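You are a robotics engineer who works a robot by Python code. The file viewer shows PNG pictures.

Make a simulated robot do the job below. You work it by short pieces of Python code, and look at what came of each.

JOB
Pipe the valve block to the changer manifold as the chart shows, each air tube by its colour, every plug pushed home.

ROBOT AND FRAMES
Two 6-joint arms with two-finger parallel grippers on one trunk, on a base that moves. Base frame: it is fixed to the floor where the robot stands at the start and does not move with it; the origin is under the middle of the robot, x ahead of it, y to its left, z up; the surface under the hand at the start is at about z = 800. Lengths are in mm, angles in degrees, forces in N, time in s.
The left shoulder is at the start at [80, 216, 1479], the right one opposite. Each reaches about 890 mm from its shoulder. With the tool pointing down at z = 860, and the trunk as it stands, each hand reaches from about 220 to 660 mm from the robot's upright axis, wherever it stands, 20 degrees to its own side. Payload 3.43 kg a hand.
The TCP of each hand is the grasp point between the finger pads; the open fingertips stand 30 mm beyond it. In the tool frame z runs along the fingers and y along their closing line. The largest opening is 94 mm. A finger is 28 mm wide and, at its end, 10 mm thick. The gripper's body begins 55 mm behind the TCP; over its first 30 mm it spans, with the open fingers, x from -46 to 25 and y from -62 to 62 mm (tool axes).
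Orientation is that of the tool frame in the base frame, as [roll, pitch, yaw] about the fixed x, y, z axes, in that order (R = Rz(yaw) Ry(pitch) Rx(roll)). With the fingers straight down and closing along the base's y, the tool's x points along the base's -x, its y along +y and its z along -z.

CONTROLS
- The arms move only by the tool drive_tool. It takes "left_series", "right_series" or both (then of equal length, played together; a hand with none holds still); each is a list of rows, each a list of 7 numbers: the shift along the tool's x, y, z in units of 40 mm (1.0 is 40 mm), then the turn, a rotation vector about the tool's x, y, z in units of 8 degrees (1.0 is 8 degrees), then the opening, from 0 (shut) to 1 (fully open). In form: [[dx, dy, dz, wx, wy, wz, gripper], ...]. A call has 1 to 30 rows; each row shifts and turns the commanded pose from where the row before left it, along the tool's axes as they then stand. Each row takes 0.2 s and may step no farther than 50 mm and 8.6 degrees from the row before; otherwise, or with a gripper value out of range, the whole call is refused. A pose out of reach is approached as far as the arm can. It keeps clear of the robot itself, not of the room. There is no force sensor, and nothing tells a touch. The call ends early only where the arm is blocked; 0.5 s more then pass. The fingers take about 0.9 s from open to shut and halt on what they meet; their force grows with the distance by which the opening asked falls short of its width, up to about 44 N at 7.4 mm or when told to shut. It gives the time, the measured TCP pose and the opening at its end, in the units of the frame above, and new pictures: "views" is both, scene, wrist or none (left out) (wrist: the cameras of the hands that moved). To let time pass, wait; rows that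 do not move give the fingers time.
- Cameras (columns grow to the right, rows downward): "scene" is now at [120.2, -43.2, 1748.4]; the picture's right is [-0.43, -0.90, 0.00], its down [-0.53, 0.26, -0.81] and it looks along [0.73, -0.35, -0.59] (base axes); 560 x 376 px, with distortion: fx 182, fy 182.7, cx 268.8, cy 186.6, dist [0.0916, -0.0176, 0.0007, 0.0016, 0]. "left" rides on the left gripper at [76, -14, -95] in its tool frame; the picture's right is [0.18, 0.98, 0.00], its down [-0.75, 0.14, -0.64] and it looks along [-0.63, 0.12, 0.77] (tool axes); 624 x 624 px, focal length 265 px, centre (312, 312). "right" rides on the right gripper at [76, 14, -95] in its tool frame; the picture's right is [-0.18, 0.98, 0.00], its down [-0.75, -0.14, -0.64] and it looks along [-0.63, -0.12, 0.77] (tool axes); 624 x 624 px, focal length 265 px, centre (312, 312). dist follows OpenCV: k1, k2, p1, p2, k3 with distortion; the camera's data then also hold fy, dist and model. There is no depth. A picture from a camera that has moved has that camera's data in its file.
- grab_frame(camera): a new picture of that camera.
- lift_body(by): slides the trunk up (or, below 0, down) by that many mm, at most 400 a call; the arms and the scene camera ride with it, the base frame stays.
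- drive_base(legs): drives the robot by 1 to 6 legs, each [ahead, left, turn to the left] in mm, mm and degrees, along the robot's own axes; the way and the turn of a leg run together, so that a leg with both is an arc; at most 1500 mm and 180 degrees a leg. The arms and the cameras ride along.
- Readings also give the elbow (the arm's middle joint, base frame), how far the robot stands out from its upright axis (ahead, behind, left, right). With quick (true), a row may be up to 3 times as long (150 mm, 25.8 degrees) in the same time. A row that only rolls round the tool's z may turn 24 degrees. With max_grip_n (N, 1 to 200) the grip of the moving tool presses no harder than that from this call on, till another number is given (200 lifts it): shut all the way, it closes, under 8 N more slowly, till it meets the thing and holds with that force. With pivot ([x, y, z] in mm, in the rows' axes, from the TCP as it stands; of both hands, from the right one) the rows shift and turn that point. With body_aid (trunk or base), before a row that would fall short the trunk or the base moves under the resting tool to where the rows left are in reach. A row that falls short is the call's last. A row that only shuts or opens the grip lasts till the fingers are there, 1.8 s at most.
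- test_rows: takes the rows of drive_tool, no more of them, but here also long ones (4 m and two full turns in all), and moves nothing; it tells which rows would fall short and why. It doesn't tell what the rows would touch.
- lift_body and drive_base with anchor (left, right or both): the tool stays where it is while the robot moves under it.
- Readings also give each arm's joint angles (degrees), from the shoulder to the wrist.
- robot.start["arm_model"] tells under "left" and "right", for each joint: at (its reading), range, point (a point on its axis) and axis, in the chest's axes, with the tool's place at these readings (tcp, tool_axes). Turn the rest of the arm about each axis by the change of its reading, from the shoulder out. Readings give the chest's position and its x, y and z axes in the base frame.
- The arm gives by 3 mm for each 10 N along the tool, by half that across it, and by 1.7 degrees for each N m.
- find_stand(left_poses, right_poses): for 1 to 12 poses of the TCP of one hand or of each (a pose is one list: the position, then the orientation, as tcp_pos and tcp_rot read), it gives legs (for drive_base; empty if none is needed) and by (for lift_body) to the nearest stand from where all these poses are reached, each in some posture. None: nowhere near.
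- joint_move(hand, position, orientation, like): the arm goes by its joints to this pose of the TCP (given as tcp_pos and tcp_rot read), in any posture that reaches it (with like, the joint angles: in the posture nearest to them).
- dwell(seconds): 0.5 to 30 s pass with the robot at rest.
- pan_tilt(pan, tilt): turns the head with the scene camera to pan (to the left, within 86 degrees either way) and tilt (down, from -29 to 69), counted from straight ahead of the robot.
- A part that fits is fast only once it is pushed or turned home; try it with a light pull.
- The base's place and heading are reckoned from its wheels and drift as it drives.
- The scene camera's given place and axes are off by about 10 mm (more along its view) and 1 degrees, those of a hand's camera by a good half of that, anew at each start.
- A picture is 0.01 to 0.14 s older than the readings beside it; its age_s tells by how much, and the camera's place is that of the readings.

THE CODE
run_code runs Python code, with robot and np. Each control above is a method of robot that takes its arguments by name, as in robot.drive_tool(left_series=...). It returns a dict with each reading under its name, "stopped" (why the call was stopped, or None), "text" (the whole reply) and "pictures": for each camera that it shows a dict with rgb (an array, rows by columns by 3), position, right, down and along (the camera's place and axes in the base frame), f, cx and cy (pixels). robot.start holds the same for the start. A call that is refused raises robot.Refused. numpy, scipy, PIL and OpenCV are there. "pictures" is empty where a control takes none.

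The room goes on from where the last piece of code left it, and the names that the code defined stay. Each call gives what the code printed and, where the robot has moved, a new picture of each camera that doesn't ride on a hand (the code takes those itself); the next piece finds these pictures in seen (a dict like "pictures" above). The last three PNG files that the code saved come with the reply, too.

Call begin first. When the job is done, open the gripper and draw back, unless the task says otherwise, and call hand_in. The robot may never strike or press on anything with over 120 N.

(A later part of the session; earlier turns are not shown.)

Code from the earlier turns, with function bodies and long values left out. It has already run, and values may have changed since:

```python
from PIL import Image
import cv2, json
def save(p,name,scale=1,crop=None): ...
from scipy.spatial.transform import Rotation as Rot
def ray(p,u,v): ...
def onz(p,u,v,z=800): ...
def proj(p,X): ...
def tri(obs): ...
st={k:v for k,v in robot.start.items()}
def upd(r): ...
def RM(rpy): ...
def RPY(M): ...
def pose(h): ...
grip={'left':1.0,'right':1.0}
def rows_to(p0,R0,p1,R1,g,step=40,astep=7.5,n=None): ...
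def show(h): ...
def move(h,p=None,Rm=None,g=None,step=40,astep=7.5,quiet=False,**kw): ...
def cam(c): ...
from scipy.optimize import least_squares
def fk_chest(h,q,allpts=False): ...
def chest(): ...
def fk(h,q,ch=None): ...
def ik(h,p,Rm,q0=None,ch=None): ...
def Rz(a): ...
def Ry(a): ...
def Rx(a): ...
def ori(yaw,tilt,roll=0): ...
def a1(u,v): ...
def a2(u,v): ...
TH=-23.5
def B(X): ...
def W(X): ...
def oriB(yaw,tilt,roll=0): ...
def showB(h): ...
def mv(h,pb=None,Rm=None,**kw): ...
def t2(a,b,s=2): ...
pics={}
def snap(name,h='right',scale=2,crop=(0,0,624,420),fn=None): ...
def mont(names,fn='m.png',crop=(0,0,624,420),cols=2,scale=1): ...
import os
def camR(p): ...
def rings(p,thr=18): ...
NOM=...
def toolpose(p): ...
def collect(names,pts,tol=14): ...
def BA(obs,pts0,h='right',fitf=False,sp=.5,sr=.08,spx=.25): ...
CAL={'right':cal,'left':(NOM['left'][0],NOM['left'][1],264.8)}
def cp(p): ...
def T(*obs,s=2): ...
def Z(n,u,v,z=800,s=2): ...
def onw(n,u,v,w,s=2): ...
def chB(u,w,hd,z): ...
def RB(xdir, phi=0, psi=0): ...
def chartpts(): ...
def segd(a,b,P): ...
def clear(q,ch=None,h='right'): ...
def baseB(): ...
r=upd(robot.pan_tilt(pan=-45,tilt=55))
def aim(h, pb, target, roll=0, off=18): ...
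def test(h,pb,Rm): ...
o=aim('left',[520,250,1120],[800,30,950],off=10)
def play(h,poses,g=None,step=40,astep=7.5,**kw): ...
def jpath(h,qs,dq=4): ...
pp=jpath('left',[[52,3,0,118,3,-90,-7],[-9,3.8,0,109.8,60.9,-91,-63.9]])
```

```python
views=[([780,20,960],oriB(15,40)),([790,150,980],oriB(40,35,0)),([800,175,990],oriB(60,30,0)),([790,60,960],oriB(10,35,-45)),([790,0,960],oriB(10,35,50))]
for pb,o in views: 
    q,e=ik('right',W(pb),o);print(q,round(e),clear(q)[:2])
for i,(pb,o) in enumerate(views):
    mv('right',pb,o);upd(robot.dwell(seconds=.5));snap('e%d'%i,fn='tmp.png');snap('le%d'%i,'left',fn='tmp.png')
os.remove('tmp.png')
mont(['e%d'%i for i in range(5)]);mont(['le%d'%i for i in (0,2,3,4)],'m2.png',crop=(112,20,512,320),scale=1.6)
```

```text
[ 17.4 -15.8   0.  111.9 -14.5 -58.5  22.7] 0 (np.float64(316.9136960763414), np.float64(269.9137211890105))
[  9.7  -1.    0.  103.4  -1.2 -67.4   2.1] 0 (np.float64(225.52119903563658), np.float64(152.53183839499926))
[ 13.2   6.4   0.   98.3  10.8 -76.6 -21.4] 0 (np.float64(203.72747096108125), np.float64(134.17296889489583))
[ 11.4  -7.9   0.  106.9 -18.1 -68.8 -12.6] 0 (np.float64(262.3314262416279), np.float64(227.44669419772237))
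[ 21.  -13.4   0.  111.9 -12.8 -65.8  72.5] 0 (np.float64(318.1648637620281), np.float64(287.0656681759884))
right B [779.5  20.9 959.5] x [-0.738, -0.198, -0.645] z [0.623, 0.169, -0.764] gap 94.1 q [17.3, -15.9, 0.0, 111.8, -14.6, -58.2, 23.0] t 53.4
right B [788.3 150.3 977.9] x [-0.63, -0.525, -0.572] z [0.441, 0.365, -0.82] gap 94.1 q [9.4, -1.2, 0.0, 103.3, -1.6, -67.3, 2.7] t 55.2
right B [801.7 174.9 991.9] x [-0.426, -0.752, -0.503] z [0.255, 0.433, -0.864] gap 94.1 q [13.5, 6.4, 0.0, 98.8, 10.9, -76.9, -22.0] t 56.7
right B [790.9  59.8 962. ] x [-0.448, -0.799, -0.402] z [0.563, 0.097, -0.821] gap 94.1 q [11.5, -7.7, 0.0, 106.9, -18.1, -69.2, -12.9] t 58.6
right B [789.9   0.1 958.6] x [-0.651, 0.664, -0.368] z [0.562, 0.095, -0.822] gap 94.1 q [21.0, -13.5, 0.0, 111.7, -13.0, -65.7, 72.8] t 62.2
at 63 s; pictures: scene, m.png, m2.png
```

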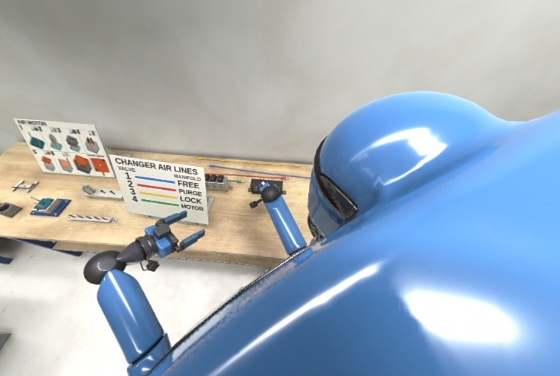

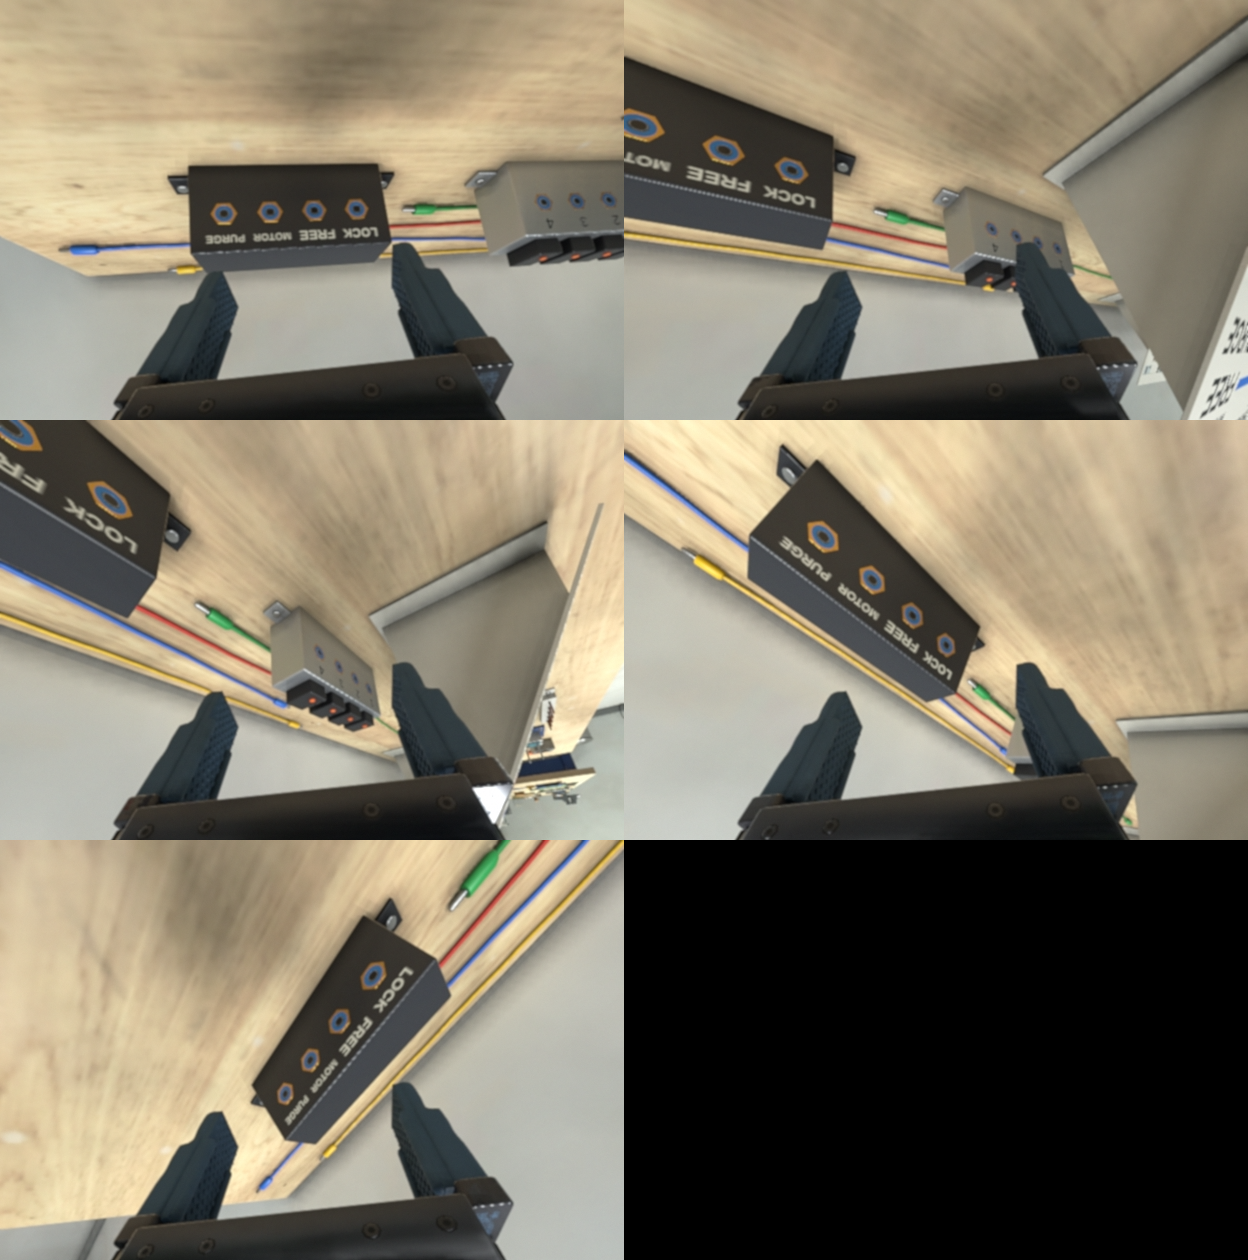

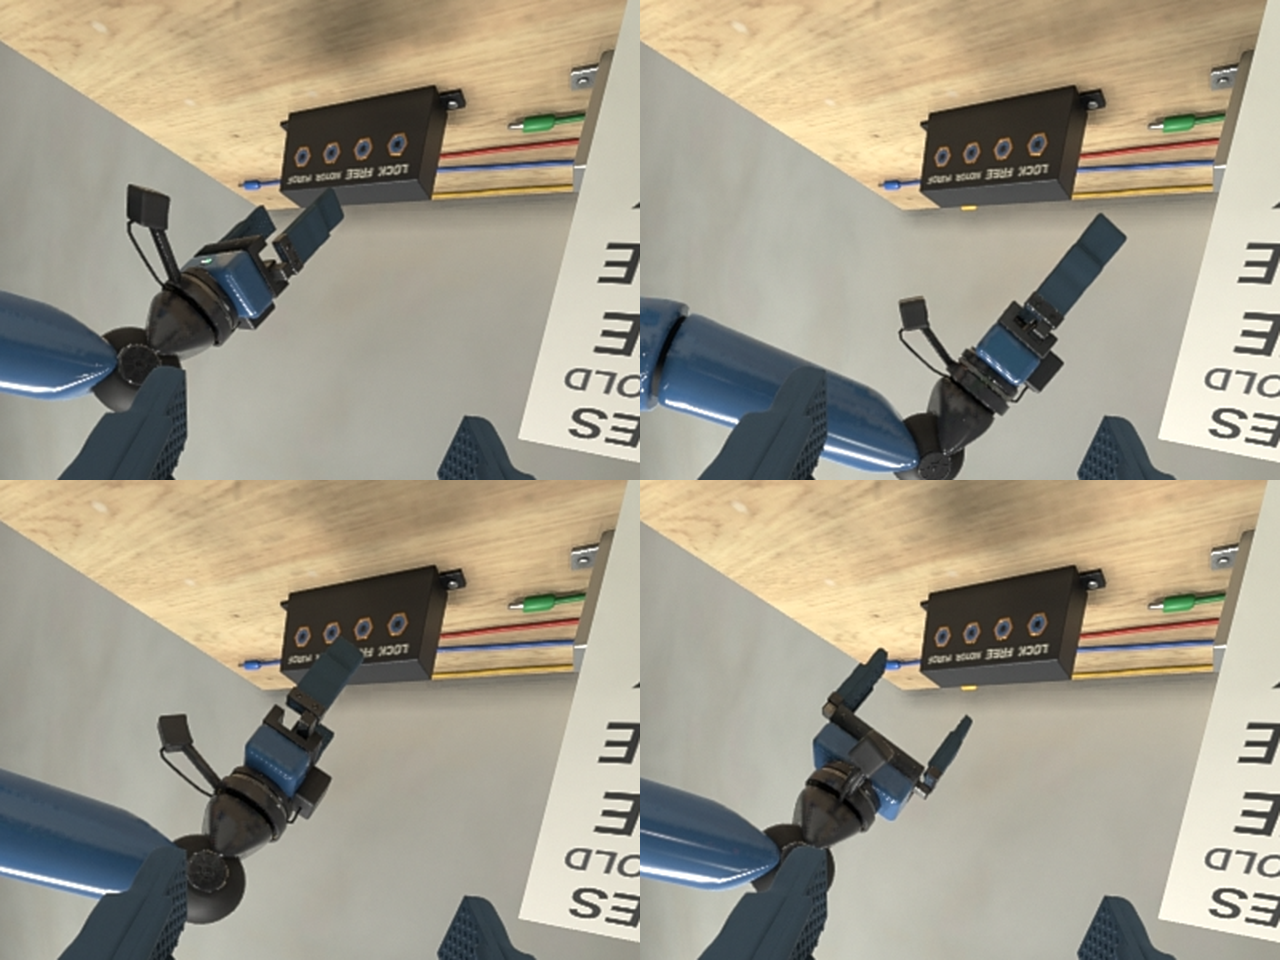

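```python
mv('right',[820,-250,1020],oriB(-10,20,0))
lv=[([600,150,1020],[866,80,850],0),([660,120,950],[866,120,850],0),([680,100,950],[866,30,850],45),([680,80,950],[866,120,850],-40),([660,20,930],[866,250,850],0)]
for pb,tg,ro in lv:
    o=aim('left',pb,tg,ro);q,e=ik('left',W(pb),o);print(q,round(e,1),clear(q,h='left'))
```

```text
right B [ 822.  -248.6 1019.9] x [-0.926, 0.158, -0.344] z [0.339, -0.054, -0.939] gap 94.1 q [66.2, -3.1, 0.0, 117.5, 1.8, -94.4, -4.2] t 65.2
[-40.    0.3   0.  103.5  20.  -59.9 -26.5] 0.0 (np.float64(328.06702722085964), np.float64(207.41528920838147), array([ 140.4,  116.1, 1117.2]))
[-51.8   5.6   0.   80.1  -7.2 -29.    8.5] 0.0 (np.float64(289.09086398964587), np.float64(183.0126988981248), array([ 174.7,  108.1, 1122.4]))
[ -41.2   16.     0.    68.3   45.8  -50.5 -107.9] 0.0 (np.float64(211.1752776878332), np.float64(165.82241196097365), array([ 235.6,  132.9, 1141.3]))
[-65.   17.5   0.   68.7 -39.  -54.7  97.9] 0.0 (np.float64(337.7548118978844), np.float64(228.6032591390048), array([ 242.9,   75. , 1145. ]))
[-79.6  35.7   0.   24.3 107.1  68.7 -65.7] 0.0 (np.float64(435.6063133492474), np.float64(304.0791349821962), array([ 315.8,   -4.7, 1206.7]))
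at 65 s; pictures: scene
```

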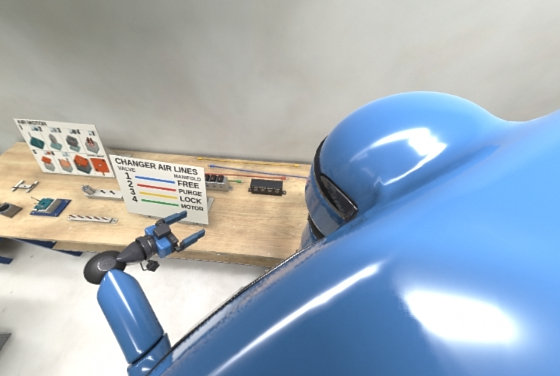

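```python
lv=[([600,150,1020],[866,80,850],0),([690,110,950],[866,80,850],0),([700,100,950],[866,30,850],45),([700,100,950],[866,130,850],-40),([640,110,940],[866,190,850],0)]
for i,(pb,tg,ro) in enumerate(lv):
    o=aim('left',pb,tg,ro);mv('left',pb,o);upd(robot.dwell(seconds=.5));snap('f%d'%i,'left',fn='tmp.png')
os.remove('tmp.png');mont(['f%d'%i for i in range(5)])
```

```text
left B [ 599.3  149.5 1018.9] x [-0.652, 0.139, -0.745] z [0.73, -0.153, -0.667] gap 93.7 q [-40.2, 0.1, 0.0, 103.4, 20.1, -59.4, -26.7] t 66.8
left B [690.5 109.5 950.5] x [-0.574, 0.047, -0.817] z [0.814, -0.074, -0.576] gap 93.7 q [-49.6, 11.5, 0.0, 74.1, 11.7, -31.5, -14.1] t 68.7
left B [700.  101.3 950.8] x [0.079, 0.831, -0.55] z [0.628, -0.47, -0.62] gap 93.7 q [-41.1, 21.3, 0.0, 61.2, 46.6, -52.6, -112.1] t 71.6
!! left hand out of reach, approached as far as the arm can: row 14 (row 14: the arm would meet the robot's body; short by 0.0 mm and 7.0 degrees)
left B [699.8  98.9 949. ] x [-0.49, -0.3, -0.818] z [0.822, 0.153, -0.549] gap 93.7 q [-57.1, 13.3, 0.0, 70.2, -26.4, -30.5, 43.8] t 75.1
!! left hand out of reach, approached as far as the arm can: row 1 (row 1: the arm would meet the robot's body; short by 31.0 mm and 6.0 degrees)
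left B [699.7  98.9 949. ] x [-0.493, -0.299, -0.817] z [0.822, 0.15, -0.55] gap 93.7 q [-57.1, 13.3, 0.0, 70.2, -26.3, -30.5, 43.7] t 75.9
at 76 s; pictures: scene, m.png
```

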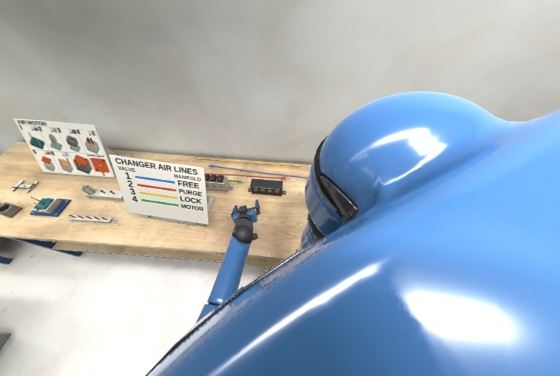

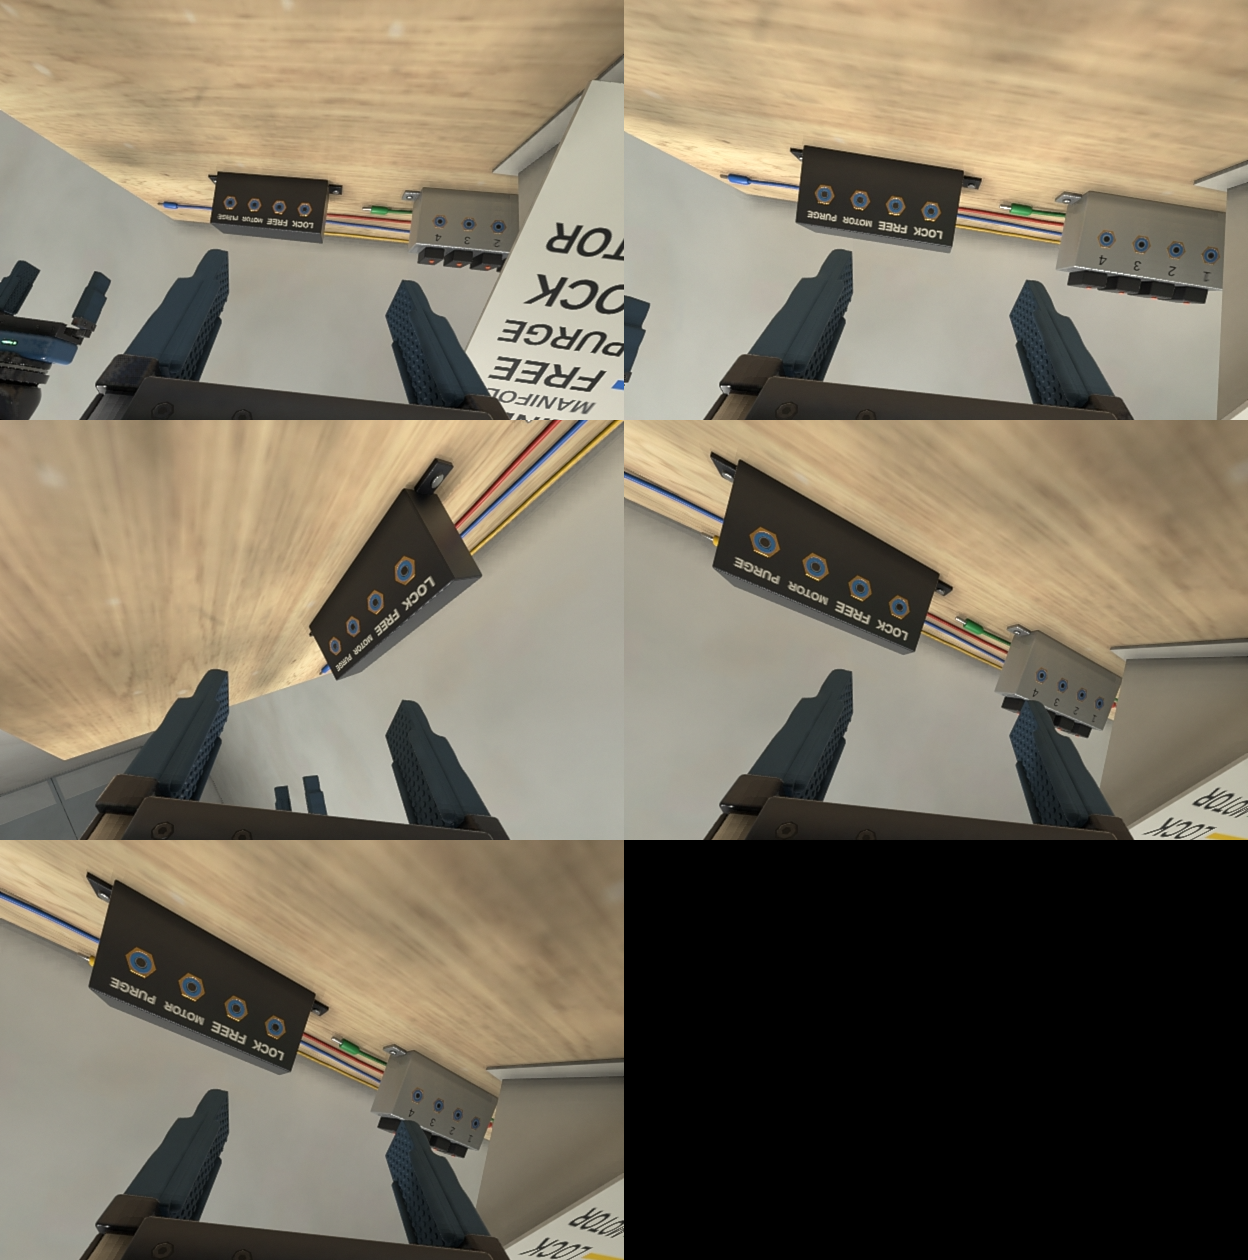

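```python
def rect(p,C,half=14,res=.25,e1=(0,-1,0),e2=(0,0,-1),hy=None):
    hy=hy or half
    a=np.arange(-half,half+1e-6,res);b=np.arange(-hy,hy+1e-6,res);A,Bq=np.meshgrid(a,b)
    X=np.array(C,float)+A[...,None]*np.array(e1,float)+Bq[...,None]*np.array(e2,float)
    uv=proj(p,X.reshape(-1,3)@Rz(TH).T).reshape(*A.shape,2)-.5
    return cv2.remap(np.asarray(p['rgb']).astype(np.float32),uv[...,0].astype(np.float32),uv[...,1].astype(np.float32),cv2.INTER_CUBIC),A,Bq
def findring(p,C,first=True):
    C=np.array(C,float)
    for it in range(6):
        im,A,Bq=rect(p,C,half=12);bl=np.clip(im[...,2]-im[...,0]-2,0,None)*(np.hypot(A,Bq)<10.5)
        if bl.sum()<2000: return None,None
        C=C+np.array([0,-(A*bl).sum(),-(Bq*bl).sum()])/bl.sum()
    return C,np.clip(im,0,255).astype(np.uint8)
# rough association with the blob detector, new stand
ports1={'purge':[868,-34,849],'motor':[868,6,849],'free':[867.5,46,849],'lock':[867,86,849],'v4':[865,286,850],'v3':[865,326,850],'v2':[865,366,850],'v1':[865,406,850]}
for n in ['e0','e3','e4','f1','f0']:
    rr=rings(pics[n],10);print(n)
    for k,X in ports1.items():
        uv=proj(cp(n),W(X));d=np.linalg.norm(rr[:,:2]-uv,axis=1);j=d.argmin()
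        if d[j]<25: print('  ',k,uv,rr[j,:2]-uv,rr[j,2:])
```

```text
e0
   purge [221.2 214.8] [ 2.8 -1. ] [196.    0.2]
   motor [267.5 213.4] [ 2.7 -1.4] [187.7   0.2]
   free [311.7 211.8] [ 2.7 -1.3] [183.8   0.1]
   lock [353.9 210.3] [ 2.8 -1.3] [165.9   0.1]
   v4 [539.9 204.7] [ 4.1 -2.1] [131.4   0.1]
   v3 [572.2 203.8] [ 4.9 -2.4] [131.9   0.1]
   v2 [603.2 202.9] [ 5.8 -2.8] [122.9   0.1]
   v1 [633. 202.] [-23.9  -2. ] [122.9   0.1]
e3
   purge [197.3 113.6] [2.  3.2] [330.1   0.2]
   motor [246.8 157.9] [1.5 2.1] [241.9   0.2]
   free [287.4 193.8] [1.2 1.7] [187.    0.2]
   lock [321.3 223.7] [1.  1.6] [141.9   0.1]
e4
   purge [282.6 257.6] [ 2.6 -3.8] [106.6   0.1]
   motor [307.7 224.9] [ 2.7 -4.6] [142.7   0.2]
   free [336.3 186.9] [ 3.  -5.5] [200.2   0.1]
   lock [369.7 142.4] [ 3.5 -6.4] [253.9   0.2]
f1
   purge [192.8 186.1] [7.7 8.6] [138.    0.2]
   motor [229.6 192.3] [6.5 8.1] [138.9   0.2]
   free [266.  198.2] [5.6 7.7] [137.2   0.2]
   lock [302.2 204.1] [4.7 7.4] [136.5   0.2]
   v4 [480.  234.2] [2.7 5.1] [136.    0.2]
   v3 [514.6 240. ] [2.9 4.8] [135.9   0.2]
   v2 [549.1 245.8] [3.2 4.5] [139.7   0.2]
   v1 [583.2 251.5] [3.7 4.3] [137.4   0.2]
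f0
   purge [225.  197.1] [5.2 5.6] [52.3  0.1]
   motor [249.8 199.5] [4.7 5.4] [54.9  0.1]
   free [275.  201.8] [4.3 5.5] [55.2  0.2]
   lock [300.6 204.1] [4.  5.5] [57.1  0.2]
   v4 [437.1 217.3] [2.9 4.4] [73.   0.2]
   v3 [466.  220.1] [3.  4.1] [77.4  0.2]
   v2 [495.5 223. ] [3.1 4. ] [88.   0.2]
at 76 s; pictures: none, as the robot has not moved
```

```python
np.set_printoptions(precision=2,suppress=True)
MK=['purge','motor','free','lock'];VK=['v4','v3','v2','v1']
vis={'p1':MK,'p2':MK+VK[:3],'a':['free','lock'],'c0':MK[:3],'c1':MK+VK[:3],'c2':MK,'c3':MK,'c4':['free','lock']+VK,
 'e0':MK+VK[:2],'e1':['free','lock','v4','v3','v2','v1'],'e2':['lock','v4','v3'],'e3':MK,'e4':MK,
 'l0':MK,'f0':MK+VK[:3],'f1':MK+VK,'f2':MK,'f3':MK+VK}
OLD=['p1','p2','a','c0','c1','c2','c3','c4']
OBS=[];tiles=[]
for n,ks in vis.items():
    p=cp(n);rr=rings(pics[n],10);row=[]
    for k in ks:
        X=np.array(ports1[k],float);uv=proj(p,W(X));d=np.linalg.norm(rr[:,:2]-uv,axis=1);j=d.argmin()
        if d[j]<15:
            o,dd=ray(p,*rr[j,:2]);o=B(o);dd=B(dd);X=o+dd*(X[0]-o[0])/dd[0]
        C,im=findring(p,X)
        if C is None: print('miss',n,k);continue
        OBS.append((n,k,*proj(p,W(C))));row.append(im)
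    tiles.append(np.hstack(row+[np.zeros_like(row[0])]*(8-len(row))))
Image.fromarray(np.hstack([np.vstack(tiles[:9]),np.vstack(tiles[9:])])).save('m.png')
def portsof(x):
    d={}
    for ks,(u,w,z,a,s) in ((MK,x[:5]),(VK,x[5:10])):
        for i,k in enumerate(ks): d[k]=np.array([u-np.sin(np.radians(a))*(i-1.5)*s,w+np.cos(np.radians(a))*(i-1.5)*s,z])
    return d
def BA2(obs,sp=.45,sr=.07,spx=.2):
    names=sorted({o[0] for o in obs});tp={n:toolpose(pics[n]) for n in names}
    def cal_(x,h):
        y=x[:7] if h=='right' else x[7:14];return NOM[h][0]+y[:3],NOM[h][1]@Rot.from_rotvec(np.radians(y[3:6])).as_matrix(),264.8+y[6]
    def f(x):
        P=portsof(x[14:24]);dr=x[24:27];D=x[27:].reshape(-1,6);cps={};res=[]
        for i,n in enumerate(names):
            c,Rc,ff=cal_(x,pics[n].get('hand','right'));t,Rt=tp[n];Rt=Rt@Rot.from_rotvec(np.radians(D[i,3:])).as_matrix();cps[n]=(t+D[i,:3]+Rt@c,Rt@Rc,ff)
        for n,k,u,v in obs:
            o,Rw,ff=cps[n];X=P[k]
            if n in OLD: X=Rz(dr[2])@(X-[866,150,0])+[866+dr[0],150+dr[1],0]
            X=Rw.T@(W(X)-o);res+=[(312+ff*X[0]/X[2]-u)/spx,(312+ff*X[1]/X[2]-v)/spx]
        pr=np.array([6,6,6,.7,.7,.7,1.5])
        return np.r_[res,x[:7]/pr,x[7:14]/pr,(x[18]-40)/.1,(x[23]-40)/.1,(D[:,:3]/sp).ravel(),(D[:,3:]/sr).ravel()]
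    x0=np.r_[np.zeros(14),868,26,850,0,40,865,346,850,0,40,np.zeros(3+6*len(names))]
    s=least_squares(f,x0,loss='soft_l1',f_scale=2);x=s.x;sd=np.sqrt(np.diag(np.linalg.inv(s.jac.T@s.jac)))
    print('right',x[:7],sd[:7]);print('left',x[7:14],sd[7:14]);print('man',x[14:19],sd[14:19]);print('valve',x[19:24],sd[19:24]);print('drift',x[24:27])
    print('rms px',np.sqrt(np.mean(s.fun[:2*len(obs)]**2))*spx,'D',np.sqrt((x[27:].reshape(-1,6)**2).mean(0)))
    return {h:cal_(x,h) for h in('left','right')},portsof(x[14:24]),x
CALn,PORT,xx=BA2(OBS)
print(PORT)
```

```text
right [ 7.92  2.03 -8.42  0.06  0.42 -0.75  2.08] [0.69 0.51 0.76 0.12 0.12 0.07 0.8 ]
left [ 8.72 -2.14 -1.28 -0.32 -0.37  0.13  0.44] [0.83 0.75 1.07 0.13 0.12 0.07 0.89]
man [867.5   29.06 850.2    0.82  39.96] [0.47 0.37 0.61 0.14 0.07]
valve [863.42 349.25 850.46   0.65  40.03] [0.63 0.66 0.71 0.17 0.09]
drift [ 0.92 -2.98 -0.22]
rms px 0.12617171073755154 D [0.26 0.44 0.38 0.03 0.03 0.13]
{'purge': array([868.36, -30.88, 850.2 ]), 'motor': array([867.79,   9.08, 850.2 ]), 'free': array([867.21,  49.04, 850.2 ]), 'lock': array([866.64,  89.  , 850.2 ]), 'v4': array([864.11, 289.21, 850.46]), 'v3': array([863.65, 329.24, 850.46]), 'v2': array([863.19, 369.26, 850.46]), 'v1': array([862.74, 409.29, 850.46])}
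at 76 s; pictures: m.png
```

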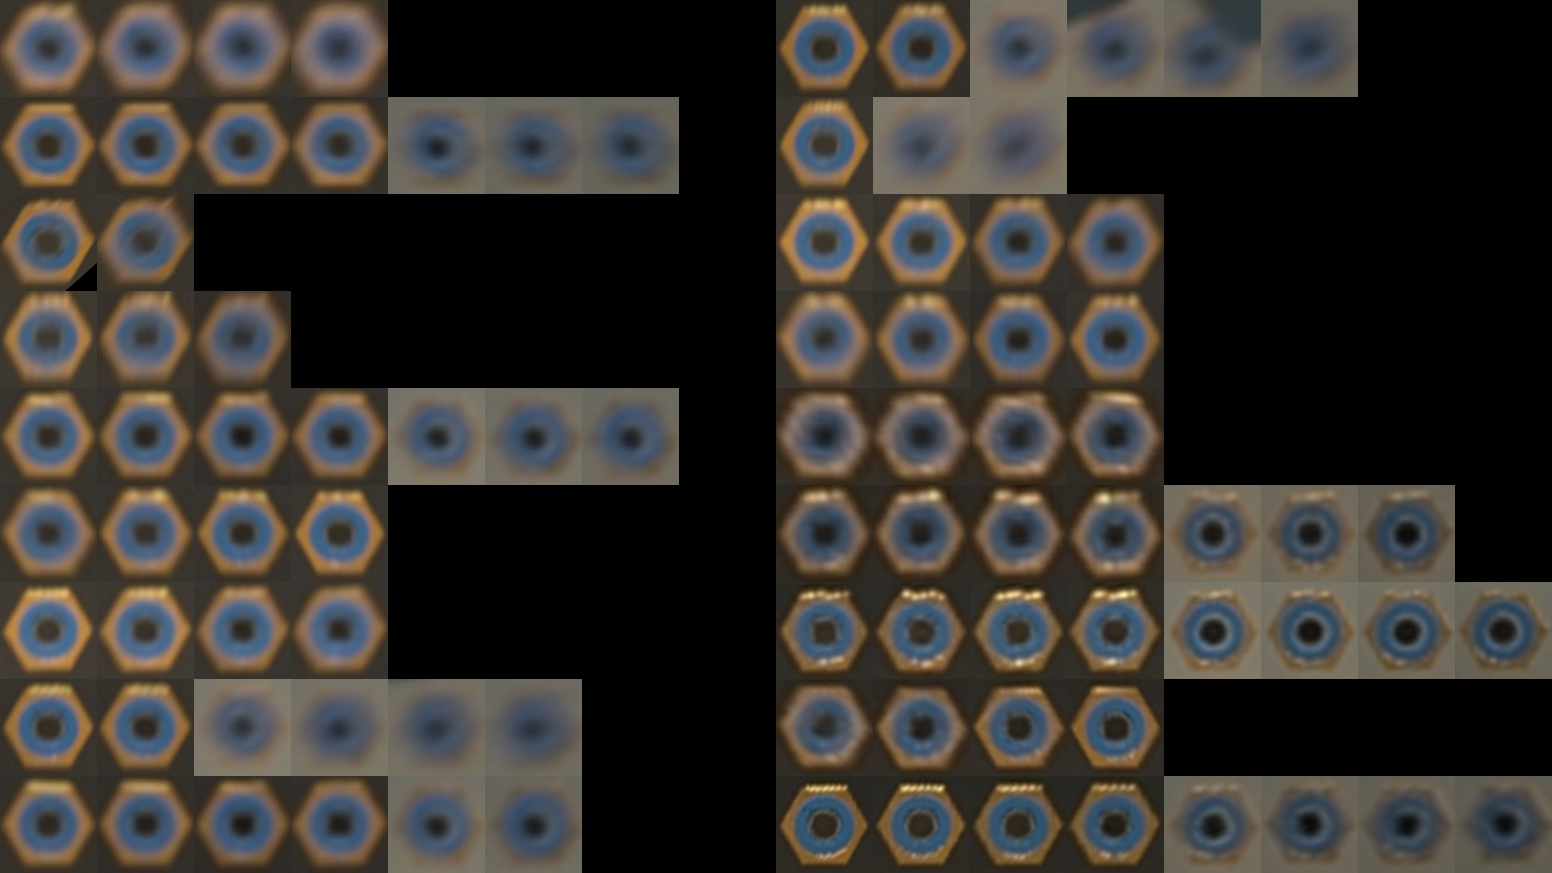

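```python
OBS=[o for o in OBS if not(o[0]=='e1' and o[1] in('v2','v3'))]
CAL,PORT,xx=BA2(OBS)
np.set_printoptions(precision=1,suppress=True)
mv('left',[640,170,1020],aim('left',[640,170,1020],[866,60,850]))
oL=aim('left',[520,240,1100],[800,60,830],off=18)
mv('left',[520,240,1100],oL)
c,C=chest()
for z in (1300,1250,1150):
    ch=(np.array([c[0],c[1],z]),C);print(z,ik('left',*pose('left'),ch=ch),ik('right',W([900,-100,1020]),RB(-150),ch=ch),ik('right',W([945,205,830]),RB(-90),ch=ch))
```

```text
right [ 8.    2.   -8.42  0.05  0.42 -0.75  2.14] [0.69 0.51 0.76 0.12 0.12 0.07 0.8 ]
left [ 8.72 -2.23 -1.26 -0.32 -0.35  0.13  0.4 ] [0.83 0.75 1.07 0.13 0.12 0.07 0.89]
man [867.52  29.06 850.19   0.84  39.97] [0.47 0.37 0.61 0.14 0.07]
valve [863.33 349.28 850.44   0.69  40.03] [0.63 0.66 0.71 0.16 0.09]
drift [ 0.96 -2.98 -0.24]
rms px 0.10574824754609063 D [0.25 0.44 0.38 0.03 0.03 0.13]
left B [ 639.4  171.3 1020.5] x [-0.622, 0.256, -0.74] z [0.685, -0.279, -0.673] gap 93.7 q [-35.0, 9.4, 0.0, 92.9, 30.9, -65.1, -42.8] t 78.1
left B [ 519.5  242.  1101.1] x [-0.666, 0.378, -0.643] z [0.558, -0.319, -0.766] gap 93.7 q [-18.6, 5.7, 0.0, 115.9, 35.5, -98.9, -50.0] t 79.4
1300 (array([ -17.5,   20.8,    0. ,  129.6,   43.9, -115. ,  -30.8]), 26.81069253496224) (array([  44.5,   21. ,    0. ,  113.5,    0. , -115. ,  -22.7]), 82.73143455746802) (array([ 16. ,  53.2,   0. ,  29.3,   0. , -82.5, -54.3]), 3.609172928576707e-13)
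1250 (array([ -16.3,   25.4,    0. ,  131. ,   48.8, -115. ,  -25.5]), 44.50003851624214) (array([  44.5,   22.6,    0. ,  117.9,    0. , -115. ,  -22.7]), 107.71361468599538) (array([ 16. ,  50.4,   0. ,  43.8,   0. , -94.3, -54.3]), 5.198517239361008e-13)
1150 (array([ -13.2,   38. ,    0. ,  129.6,   61.4, -115. ,  -13.2]), 72.0200983362457) (array([  44.5,   28.8,    0. ,  123.4,    0. , -115. ,  -22.7]), 154.71533267635078) (array([  16. ,   52.9,    0. ,   57.1,    0. , -110. ,  -54.3]), 7.966322326879431e-13)
at 79 s; pictures: scene
```

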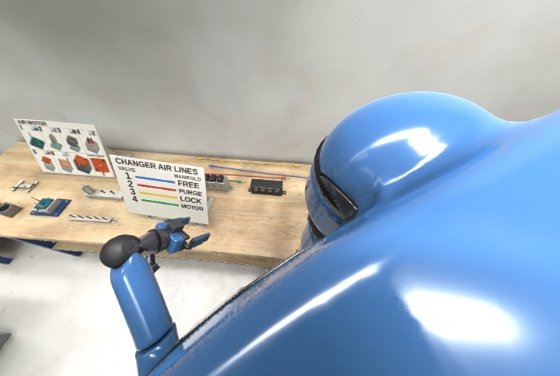

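```python
def shoulder(h='right'): return B(fk(h,st[h+'_joint angles'])[2][1])
def RO(pb,xdir,tilt=0):
    d=np.array(pb,float)-shoulder();az=np.degrees(np.arctan2(d[1],d[0]))
    return Rz(TH+az)@Ry(-tilt)@Rz(-TH-az)@RB(xdir)
def chk(h,poses,z=None,q=None,verbose=True):
    c,C=chest();ch=(np.array([c[0],c[1],z or c[2]]),C);q=np.array(st[h+'_joint angles']) if q is None else q
    for pb,Rm in poses:
        q,e=ik(h,W(pb),Rm,q,ch);a,b,el=clear(q,ch,h)
        if verbose: print(np.array(pb,float),q,'err',round(e,1),'clr',round(a),round(b),'elbow',el)
    return q
def go(h,poses,**kw): return play(h,[(W(p),R_) for p,R_ in poses],**kw)
def trunk(z,anchor='right'):
    kw={'anchor':anchor} if anchor else {}
    r=upd(robot.lift_body(by=float(z-st['chest position'][2]),**kw));print('chest',st['chest position']);showB('right');showB('left')
p1=[900,60,980];chk('right',[(p1,RO(p1,-110,15))]);chk('right',[(p1,RO(p1,-110,15)),([945,200,940],RB(-90)),([945,205,880],RB(-90))],1300)
go('right',[(p1,RO(p1,-110,15))])
trunk(1300)
go('right',[([944,200,930],RB(-90))],g=0.5)
upd(robot.dwell(seconds=.5));snap('g0');snap('lg0','left')
```

```text
[900.  60. 980.] [ 26.3  16.5   0.   86.4   0.  -88.  -44.6] err 0.0 clr 256 247 elbow [ 565.1  -99.2 1142.7]
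[900.  60. 980.] [  26.3   25.8    0.   105.8    0.  -115.   -44.6] err 6.8 clr 256 248 elbow [612.4 -76.7 990.1]
[945. 200. 940.] [  16.4   50.5    0.    54.5    0.  -105.   -54.6] err 0.0 clr 154 173 elbow [ 687.2   16.9 1098.4]
[945. 205. 880.] [ 16.   50.4   0.   43.8   0.  -94.3 -54.3] err 0.0 clr 156 174 elbow [ 685.8   18.4 1098.1]
right B [897.2  57.9 978.4] x [-0.323, -0.928, -0.186] z [0.232, 0.112, -0.966] gap 94.1 q [26.6, 15.9, 0.0, 87.3, 0.3, -88.3, -44.7] t 83.0
chest [170.5, -168.5, 1330.0]
right B [898.8  57.6 979.7] x [-0.323, -0.928, -0.187] z [0.233, 0.114, -0.966] gap 94.1 q [26.6, 23.6, 0.0, 104.2, 0.3, -112.8, -44.6] t 85.8
left B [519.8 241.2 952.1] x [-0.667, 0.377, -0.643] z [0.557, -0.321, -0.766] gap 93.7 q [-18.5, 5.9, 0.0, 115.9, 35.4, -99.1, -49.9] t 85.8
right B [942.  198.8 932.6] x [0.002, -1.0, 0.002] z [0.005, -0.002, -1.0] gap 47.1 q [16.2, 48.7, 0.0, 51.2, -0.2, -99.8, -54.6] t 87.3
at 88 s; pictures: scene, g0.png, lg0.png
```

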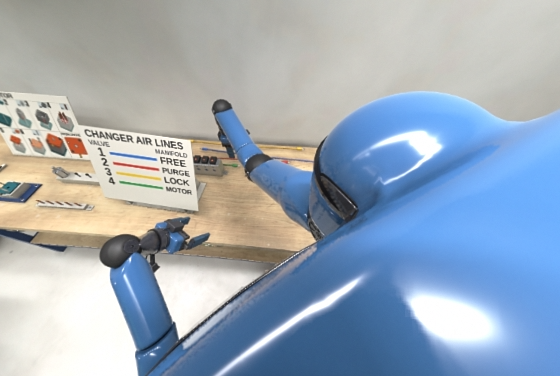

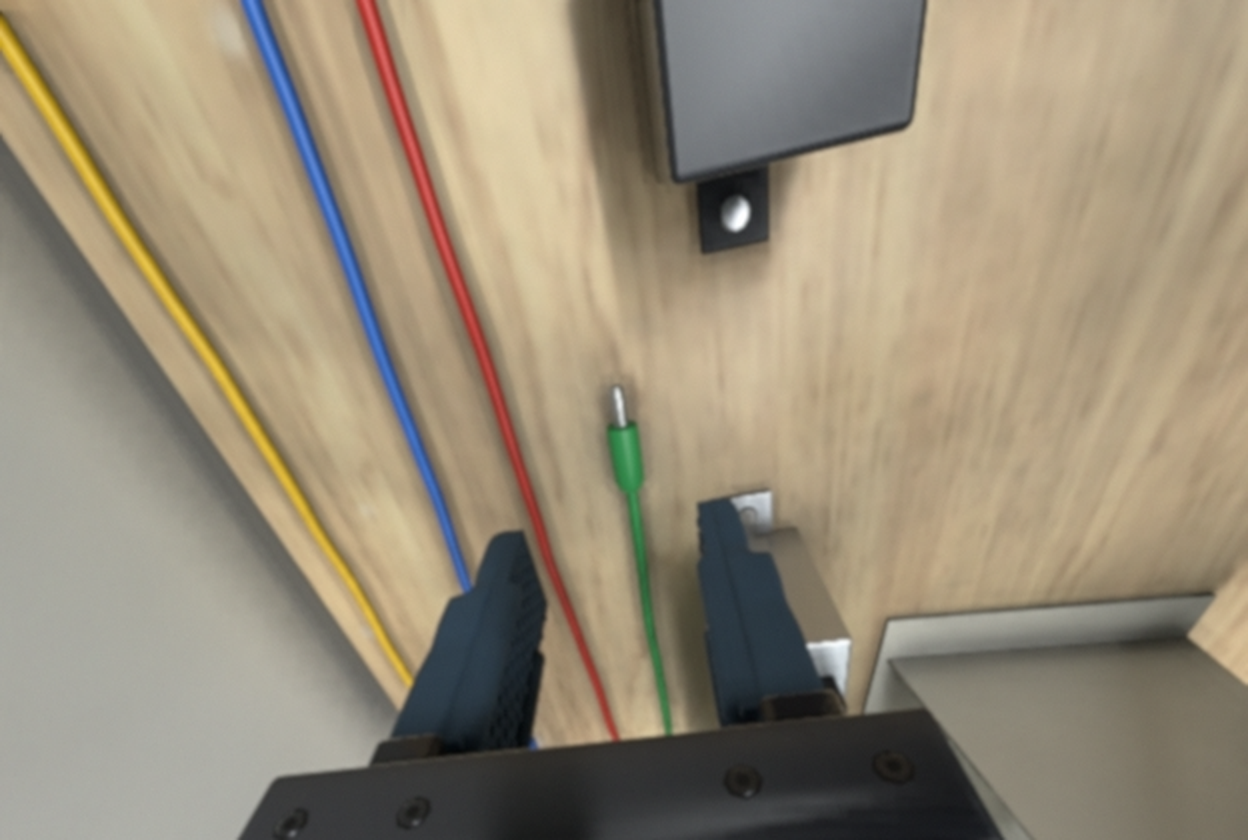

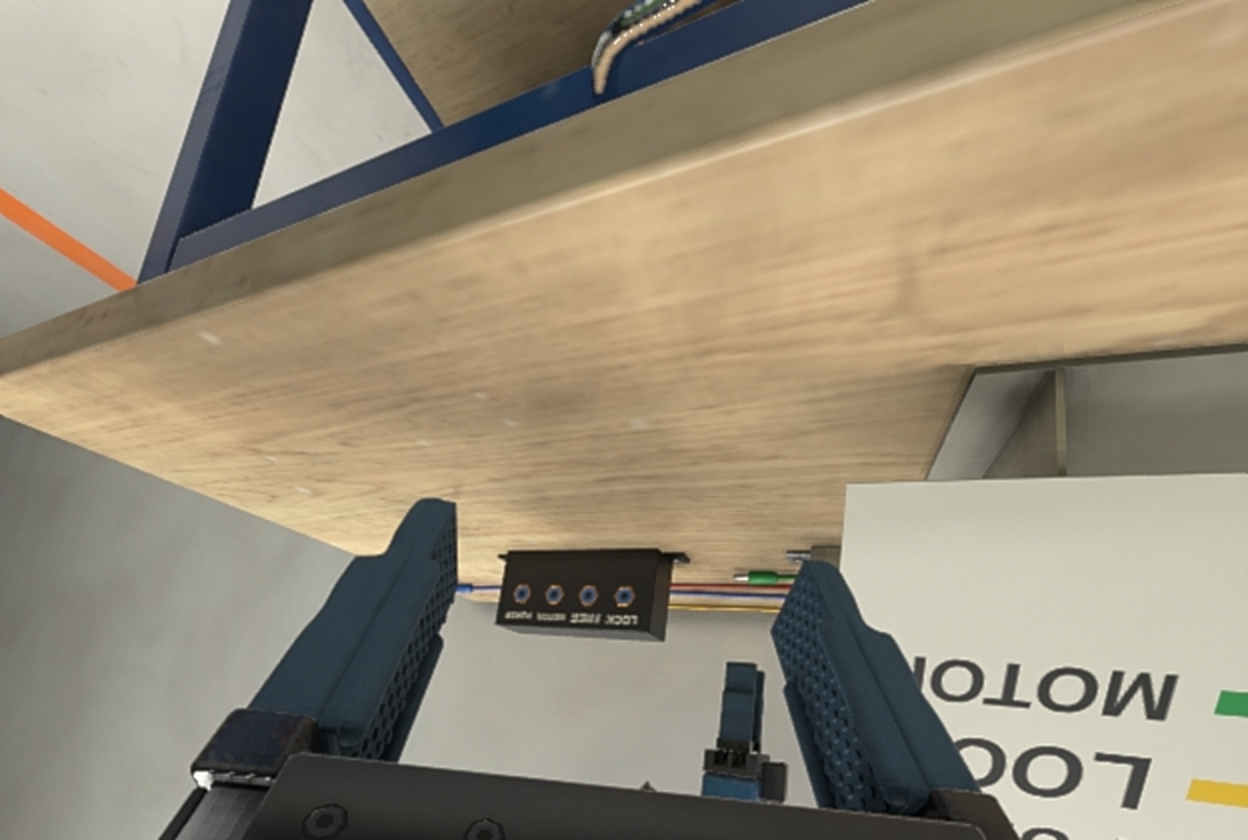

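```python
from PIL import ImageDraw
def topview(n,uc,wc,hu=40,hw=40,z=806.5,res=.1,grid=10,fn='top.png'):
    # up = +u, left = +w
    im,A,Bq=rect(cp(n),[uc,wc,z],half=hw,hy=hu,res=res,e1=(0,-1,0),e2=(-1,0,0))
    I=Image.fromarray(np.clip(im,0,255).astype(np.uint8));d=ImageDraw.Draw(I)
    for u in np.arange(np.ceil((uc-hu)/grid)*grid,uc+hu+1e-6,grid):
        y=(uc+hu-u)/res;d.text((2,y-5),'%d'%u,fill=(0,0,0))
        for w in np.arange(np.ceil((wc-hw)/grid)*grid,wc+hw+1e-6,grid):
            x=(wc+hw-w)/res;d.line([(x-3,y),(x+3,y)],fill=(255,0,255));d.line([(x,y-3),(x,y+3)],fill=(255,0,255))
    for w in np.arange(np.ceil((wc-hw)/grid)*grid,wc+hw+1e-6,grid): d.text(((wc+hw-w)/res-8,2),'%d'%w,fill=(0,0,0))
    if fn: I.save(fn)
    return I
mv('left',[520,240,1010],aim('left',[520,240,1010],[800,60,830],off=15))
go('right',[([944,195,880],RB(-90))],g=0.45)
upd(robot.dwell(seconds=.5));snap('g1',fn='tmp.png');os.remove('tmp.png')
topview('g0',940,200,30,50,fn='top0.png');topview('g1',940,200,30,50)
chk('right',[([944,207,826],RB(-90))])
```

```text
left B [ 519.4  239.5 1009.6] x [-0.498, 0.288, -0.818] z [0.71, -0.406, -0.575] gap 93.7 q [-13.5, 4.8, 0.0, 121.0, 49.8, -95.1, -49.3] t 88.8
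right B [945.7 197.  879.4] x [0.003, -1.0, 0.003] z [-0.009, -0.004, -1.0] gap 42.3 q [16.7, 50.0, 0.0, 39.4, 0.1, -89.9, -55.0] t 89.8
[944. 207. 826.] [ 15.8  58.3   0.   12.5   0.  -70.  -54. ] err 4.2 clr 160 189 elbow [ 706.5   34.5 1171.5]
at 90 s; pictures: scene, top0.png, top.png
```

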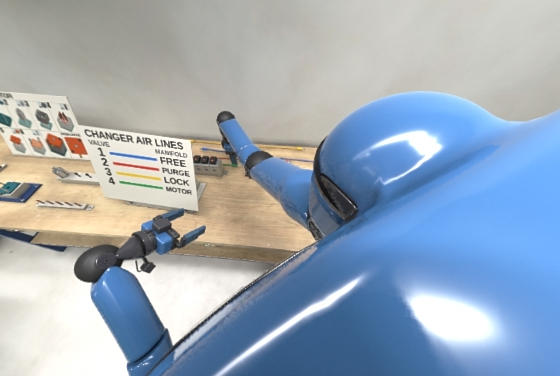

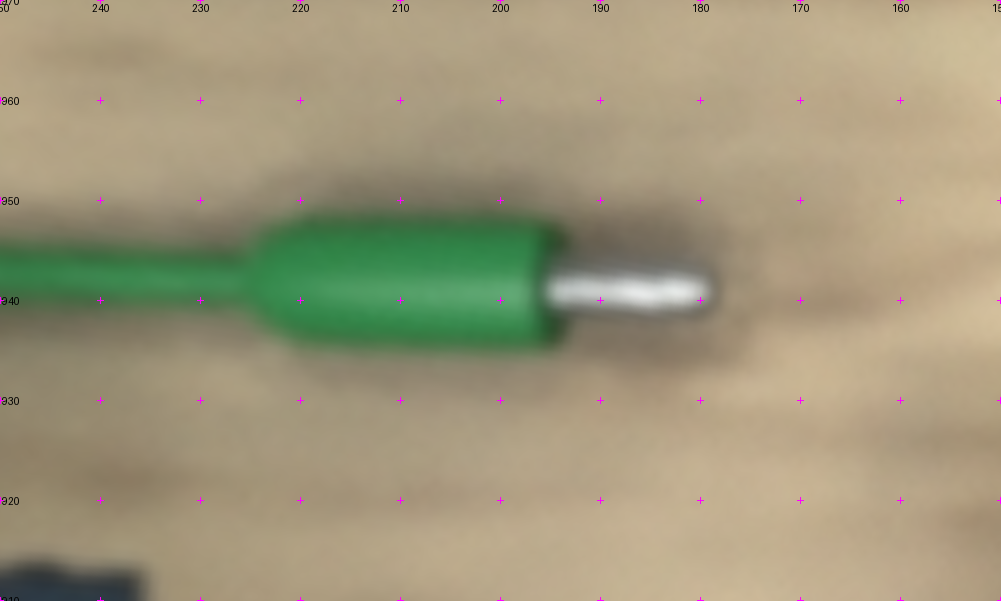

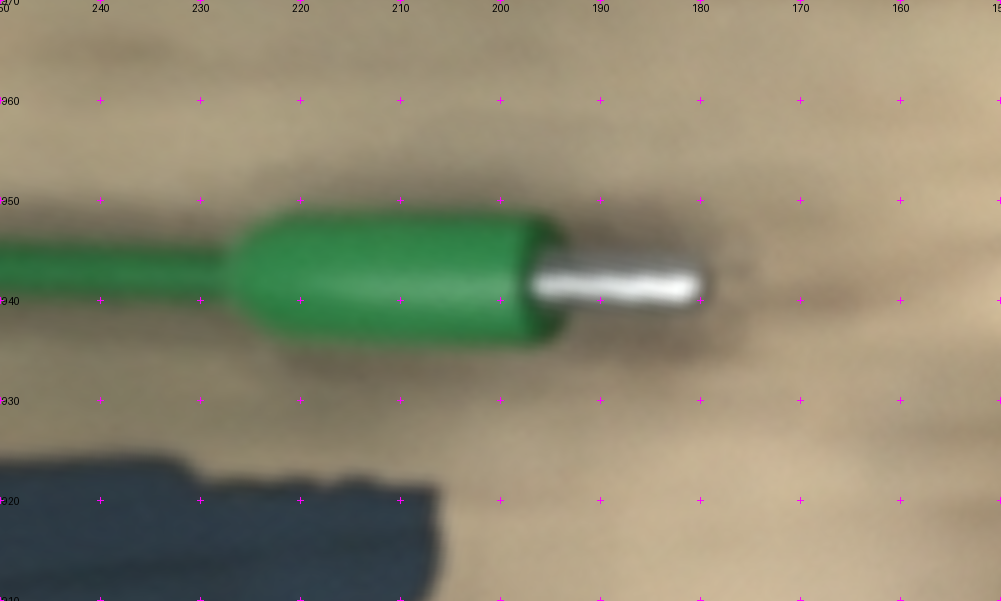

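```python
def est(h='right',name=None):
    p=dict(cam(h));p['tcp']=pose(h);p['hand']=h
    if name: pics[name]=p
    return toolpose(p)
def fine(h,pb,Rm,tol=.5,n=3,step=10,name='last',**kw):
    for i in range(n+1):
        t,Rt=est(h,name);e=W(pb)-t;ae=np.degrees(Rot.from_matrix(Rt.T@Rm).magnitude())
        if (np.linalg.norm(e)<tol and ae<.3) or i==n: break
        rows=rows_to(t,Rt,W(pb),Rm,grip[h],step)+[[0,0,0,0,0,0,grip[h]]]
        r=upd(robot.drive_tool(**{h+'_series':rows},views='none',**kw))
        bad=[l for l in r['text'].split('\n') if 'reach' in l or 'block' in l or 'short' in l]
        if bad: print(bad);break
    print('fine',B(t),'err',B(e),round(ae,2),'gap',st[h+'_finger_gap'])
trunk(1290)
Rg=RB(-90-1)
grip['right']=.33
fine('right',[942.2,212,845],Rg,n=2)
topview('last',940,200,30,50,fn='top0.png')
fine('right',[942.2,212,831.7],Rg,n=2,step=5)
pics['g2']=pics['last'];save(pics['g2'],'r.png',4,(200,150,440,360))
snap('lg1','left',scale=5,crop=(260,130,460,290))
```

```text
chest [168.9, -167.5, 1289.5]
right B [945.9 197.3 879.5] x [0.003, -1.0, 0.003] z [-0.009, -0.004, -1.0] gap 42.3 q [16.7, 49.2, 0.0, 48.4, 0.1, -97.9, -55.0] t 91.6
left B [519.6 239.5 969.2] x [-0.496, 0.289, -0.819] z [0.71, -0.409, -0.574] gap 93.7 q [-13.5, 4.9, 0.0, 121.2, 49.8, -95.2, -49.1] t 91.6
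fine [942.1 212.5 844.6] err [ 0.1 -0.5  0.4] 0.3 gap 31.1
fine [942.9 213.1 831.5] err [-0.7 -1.1  0.2] 0.35 gap 31.1
at 95 s; pictures: scene, top0.png, r.png, lg1.png
```

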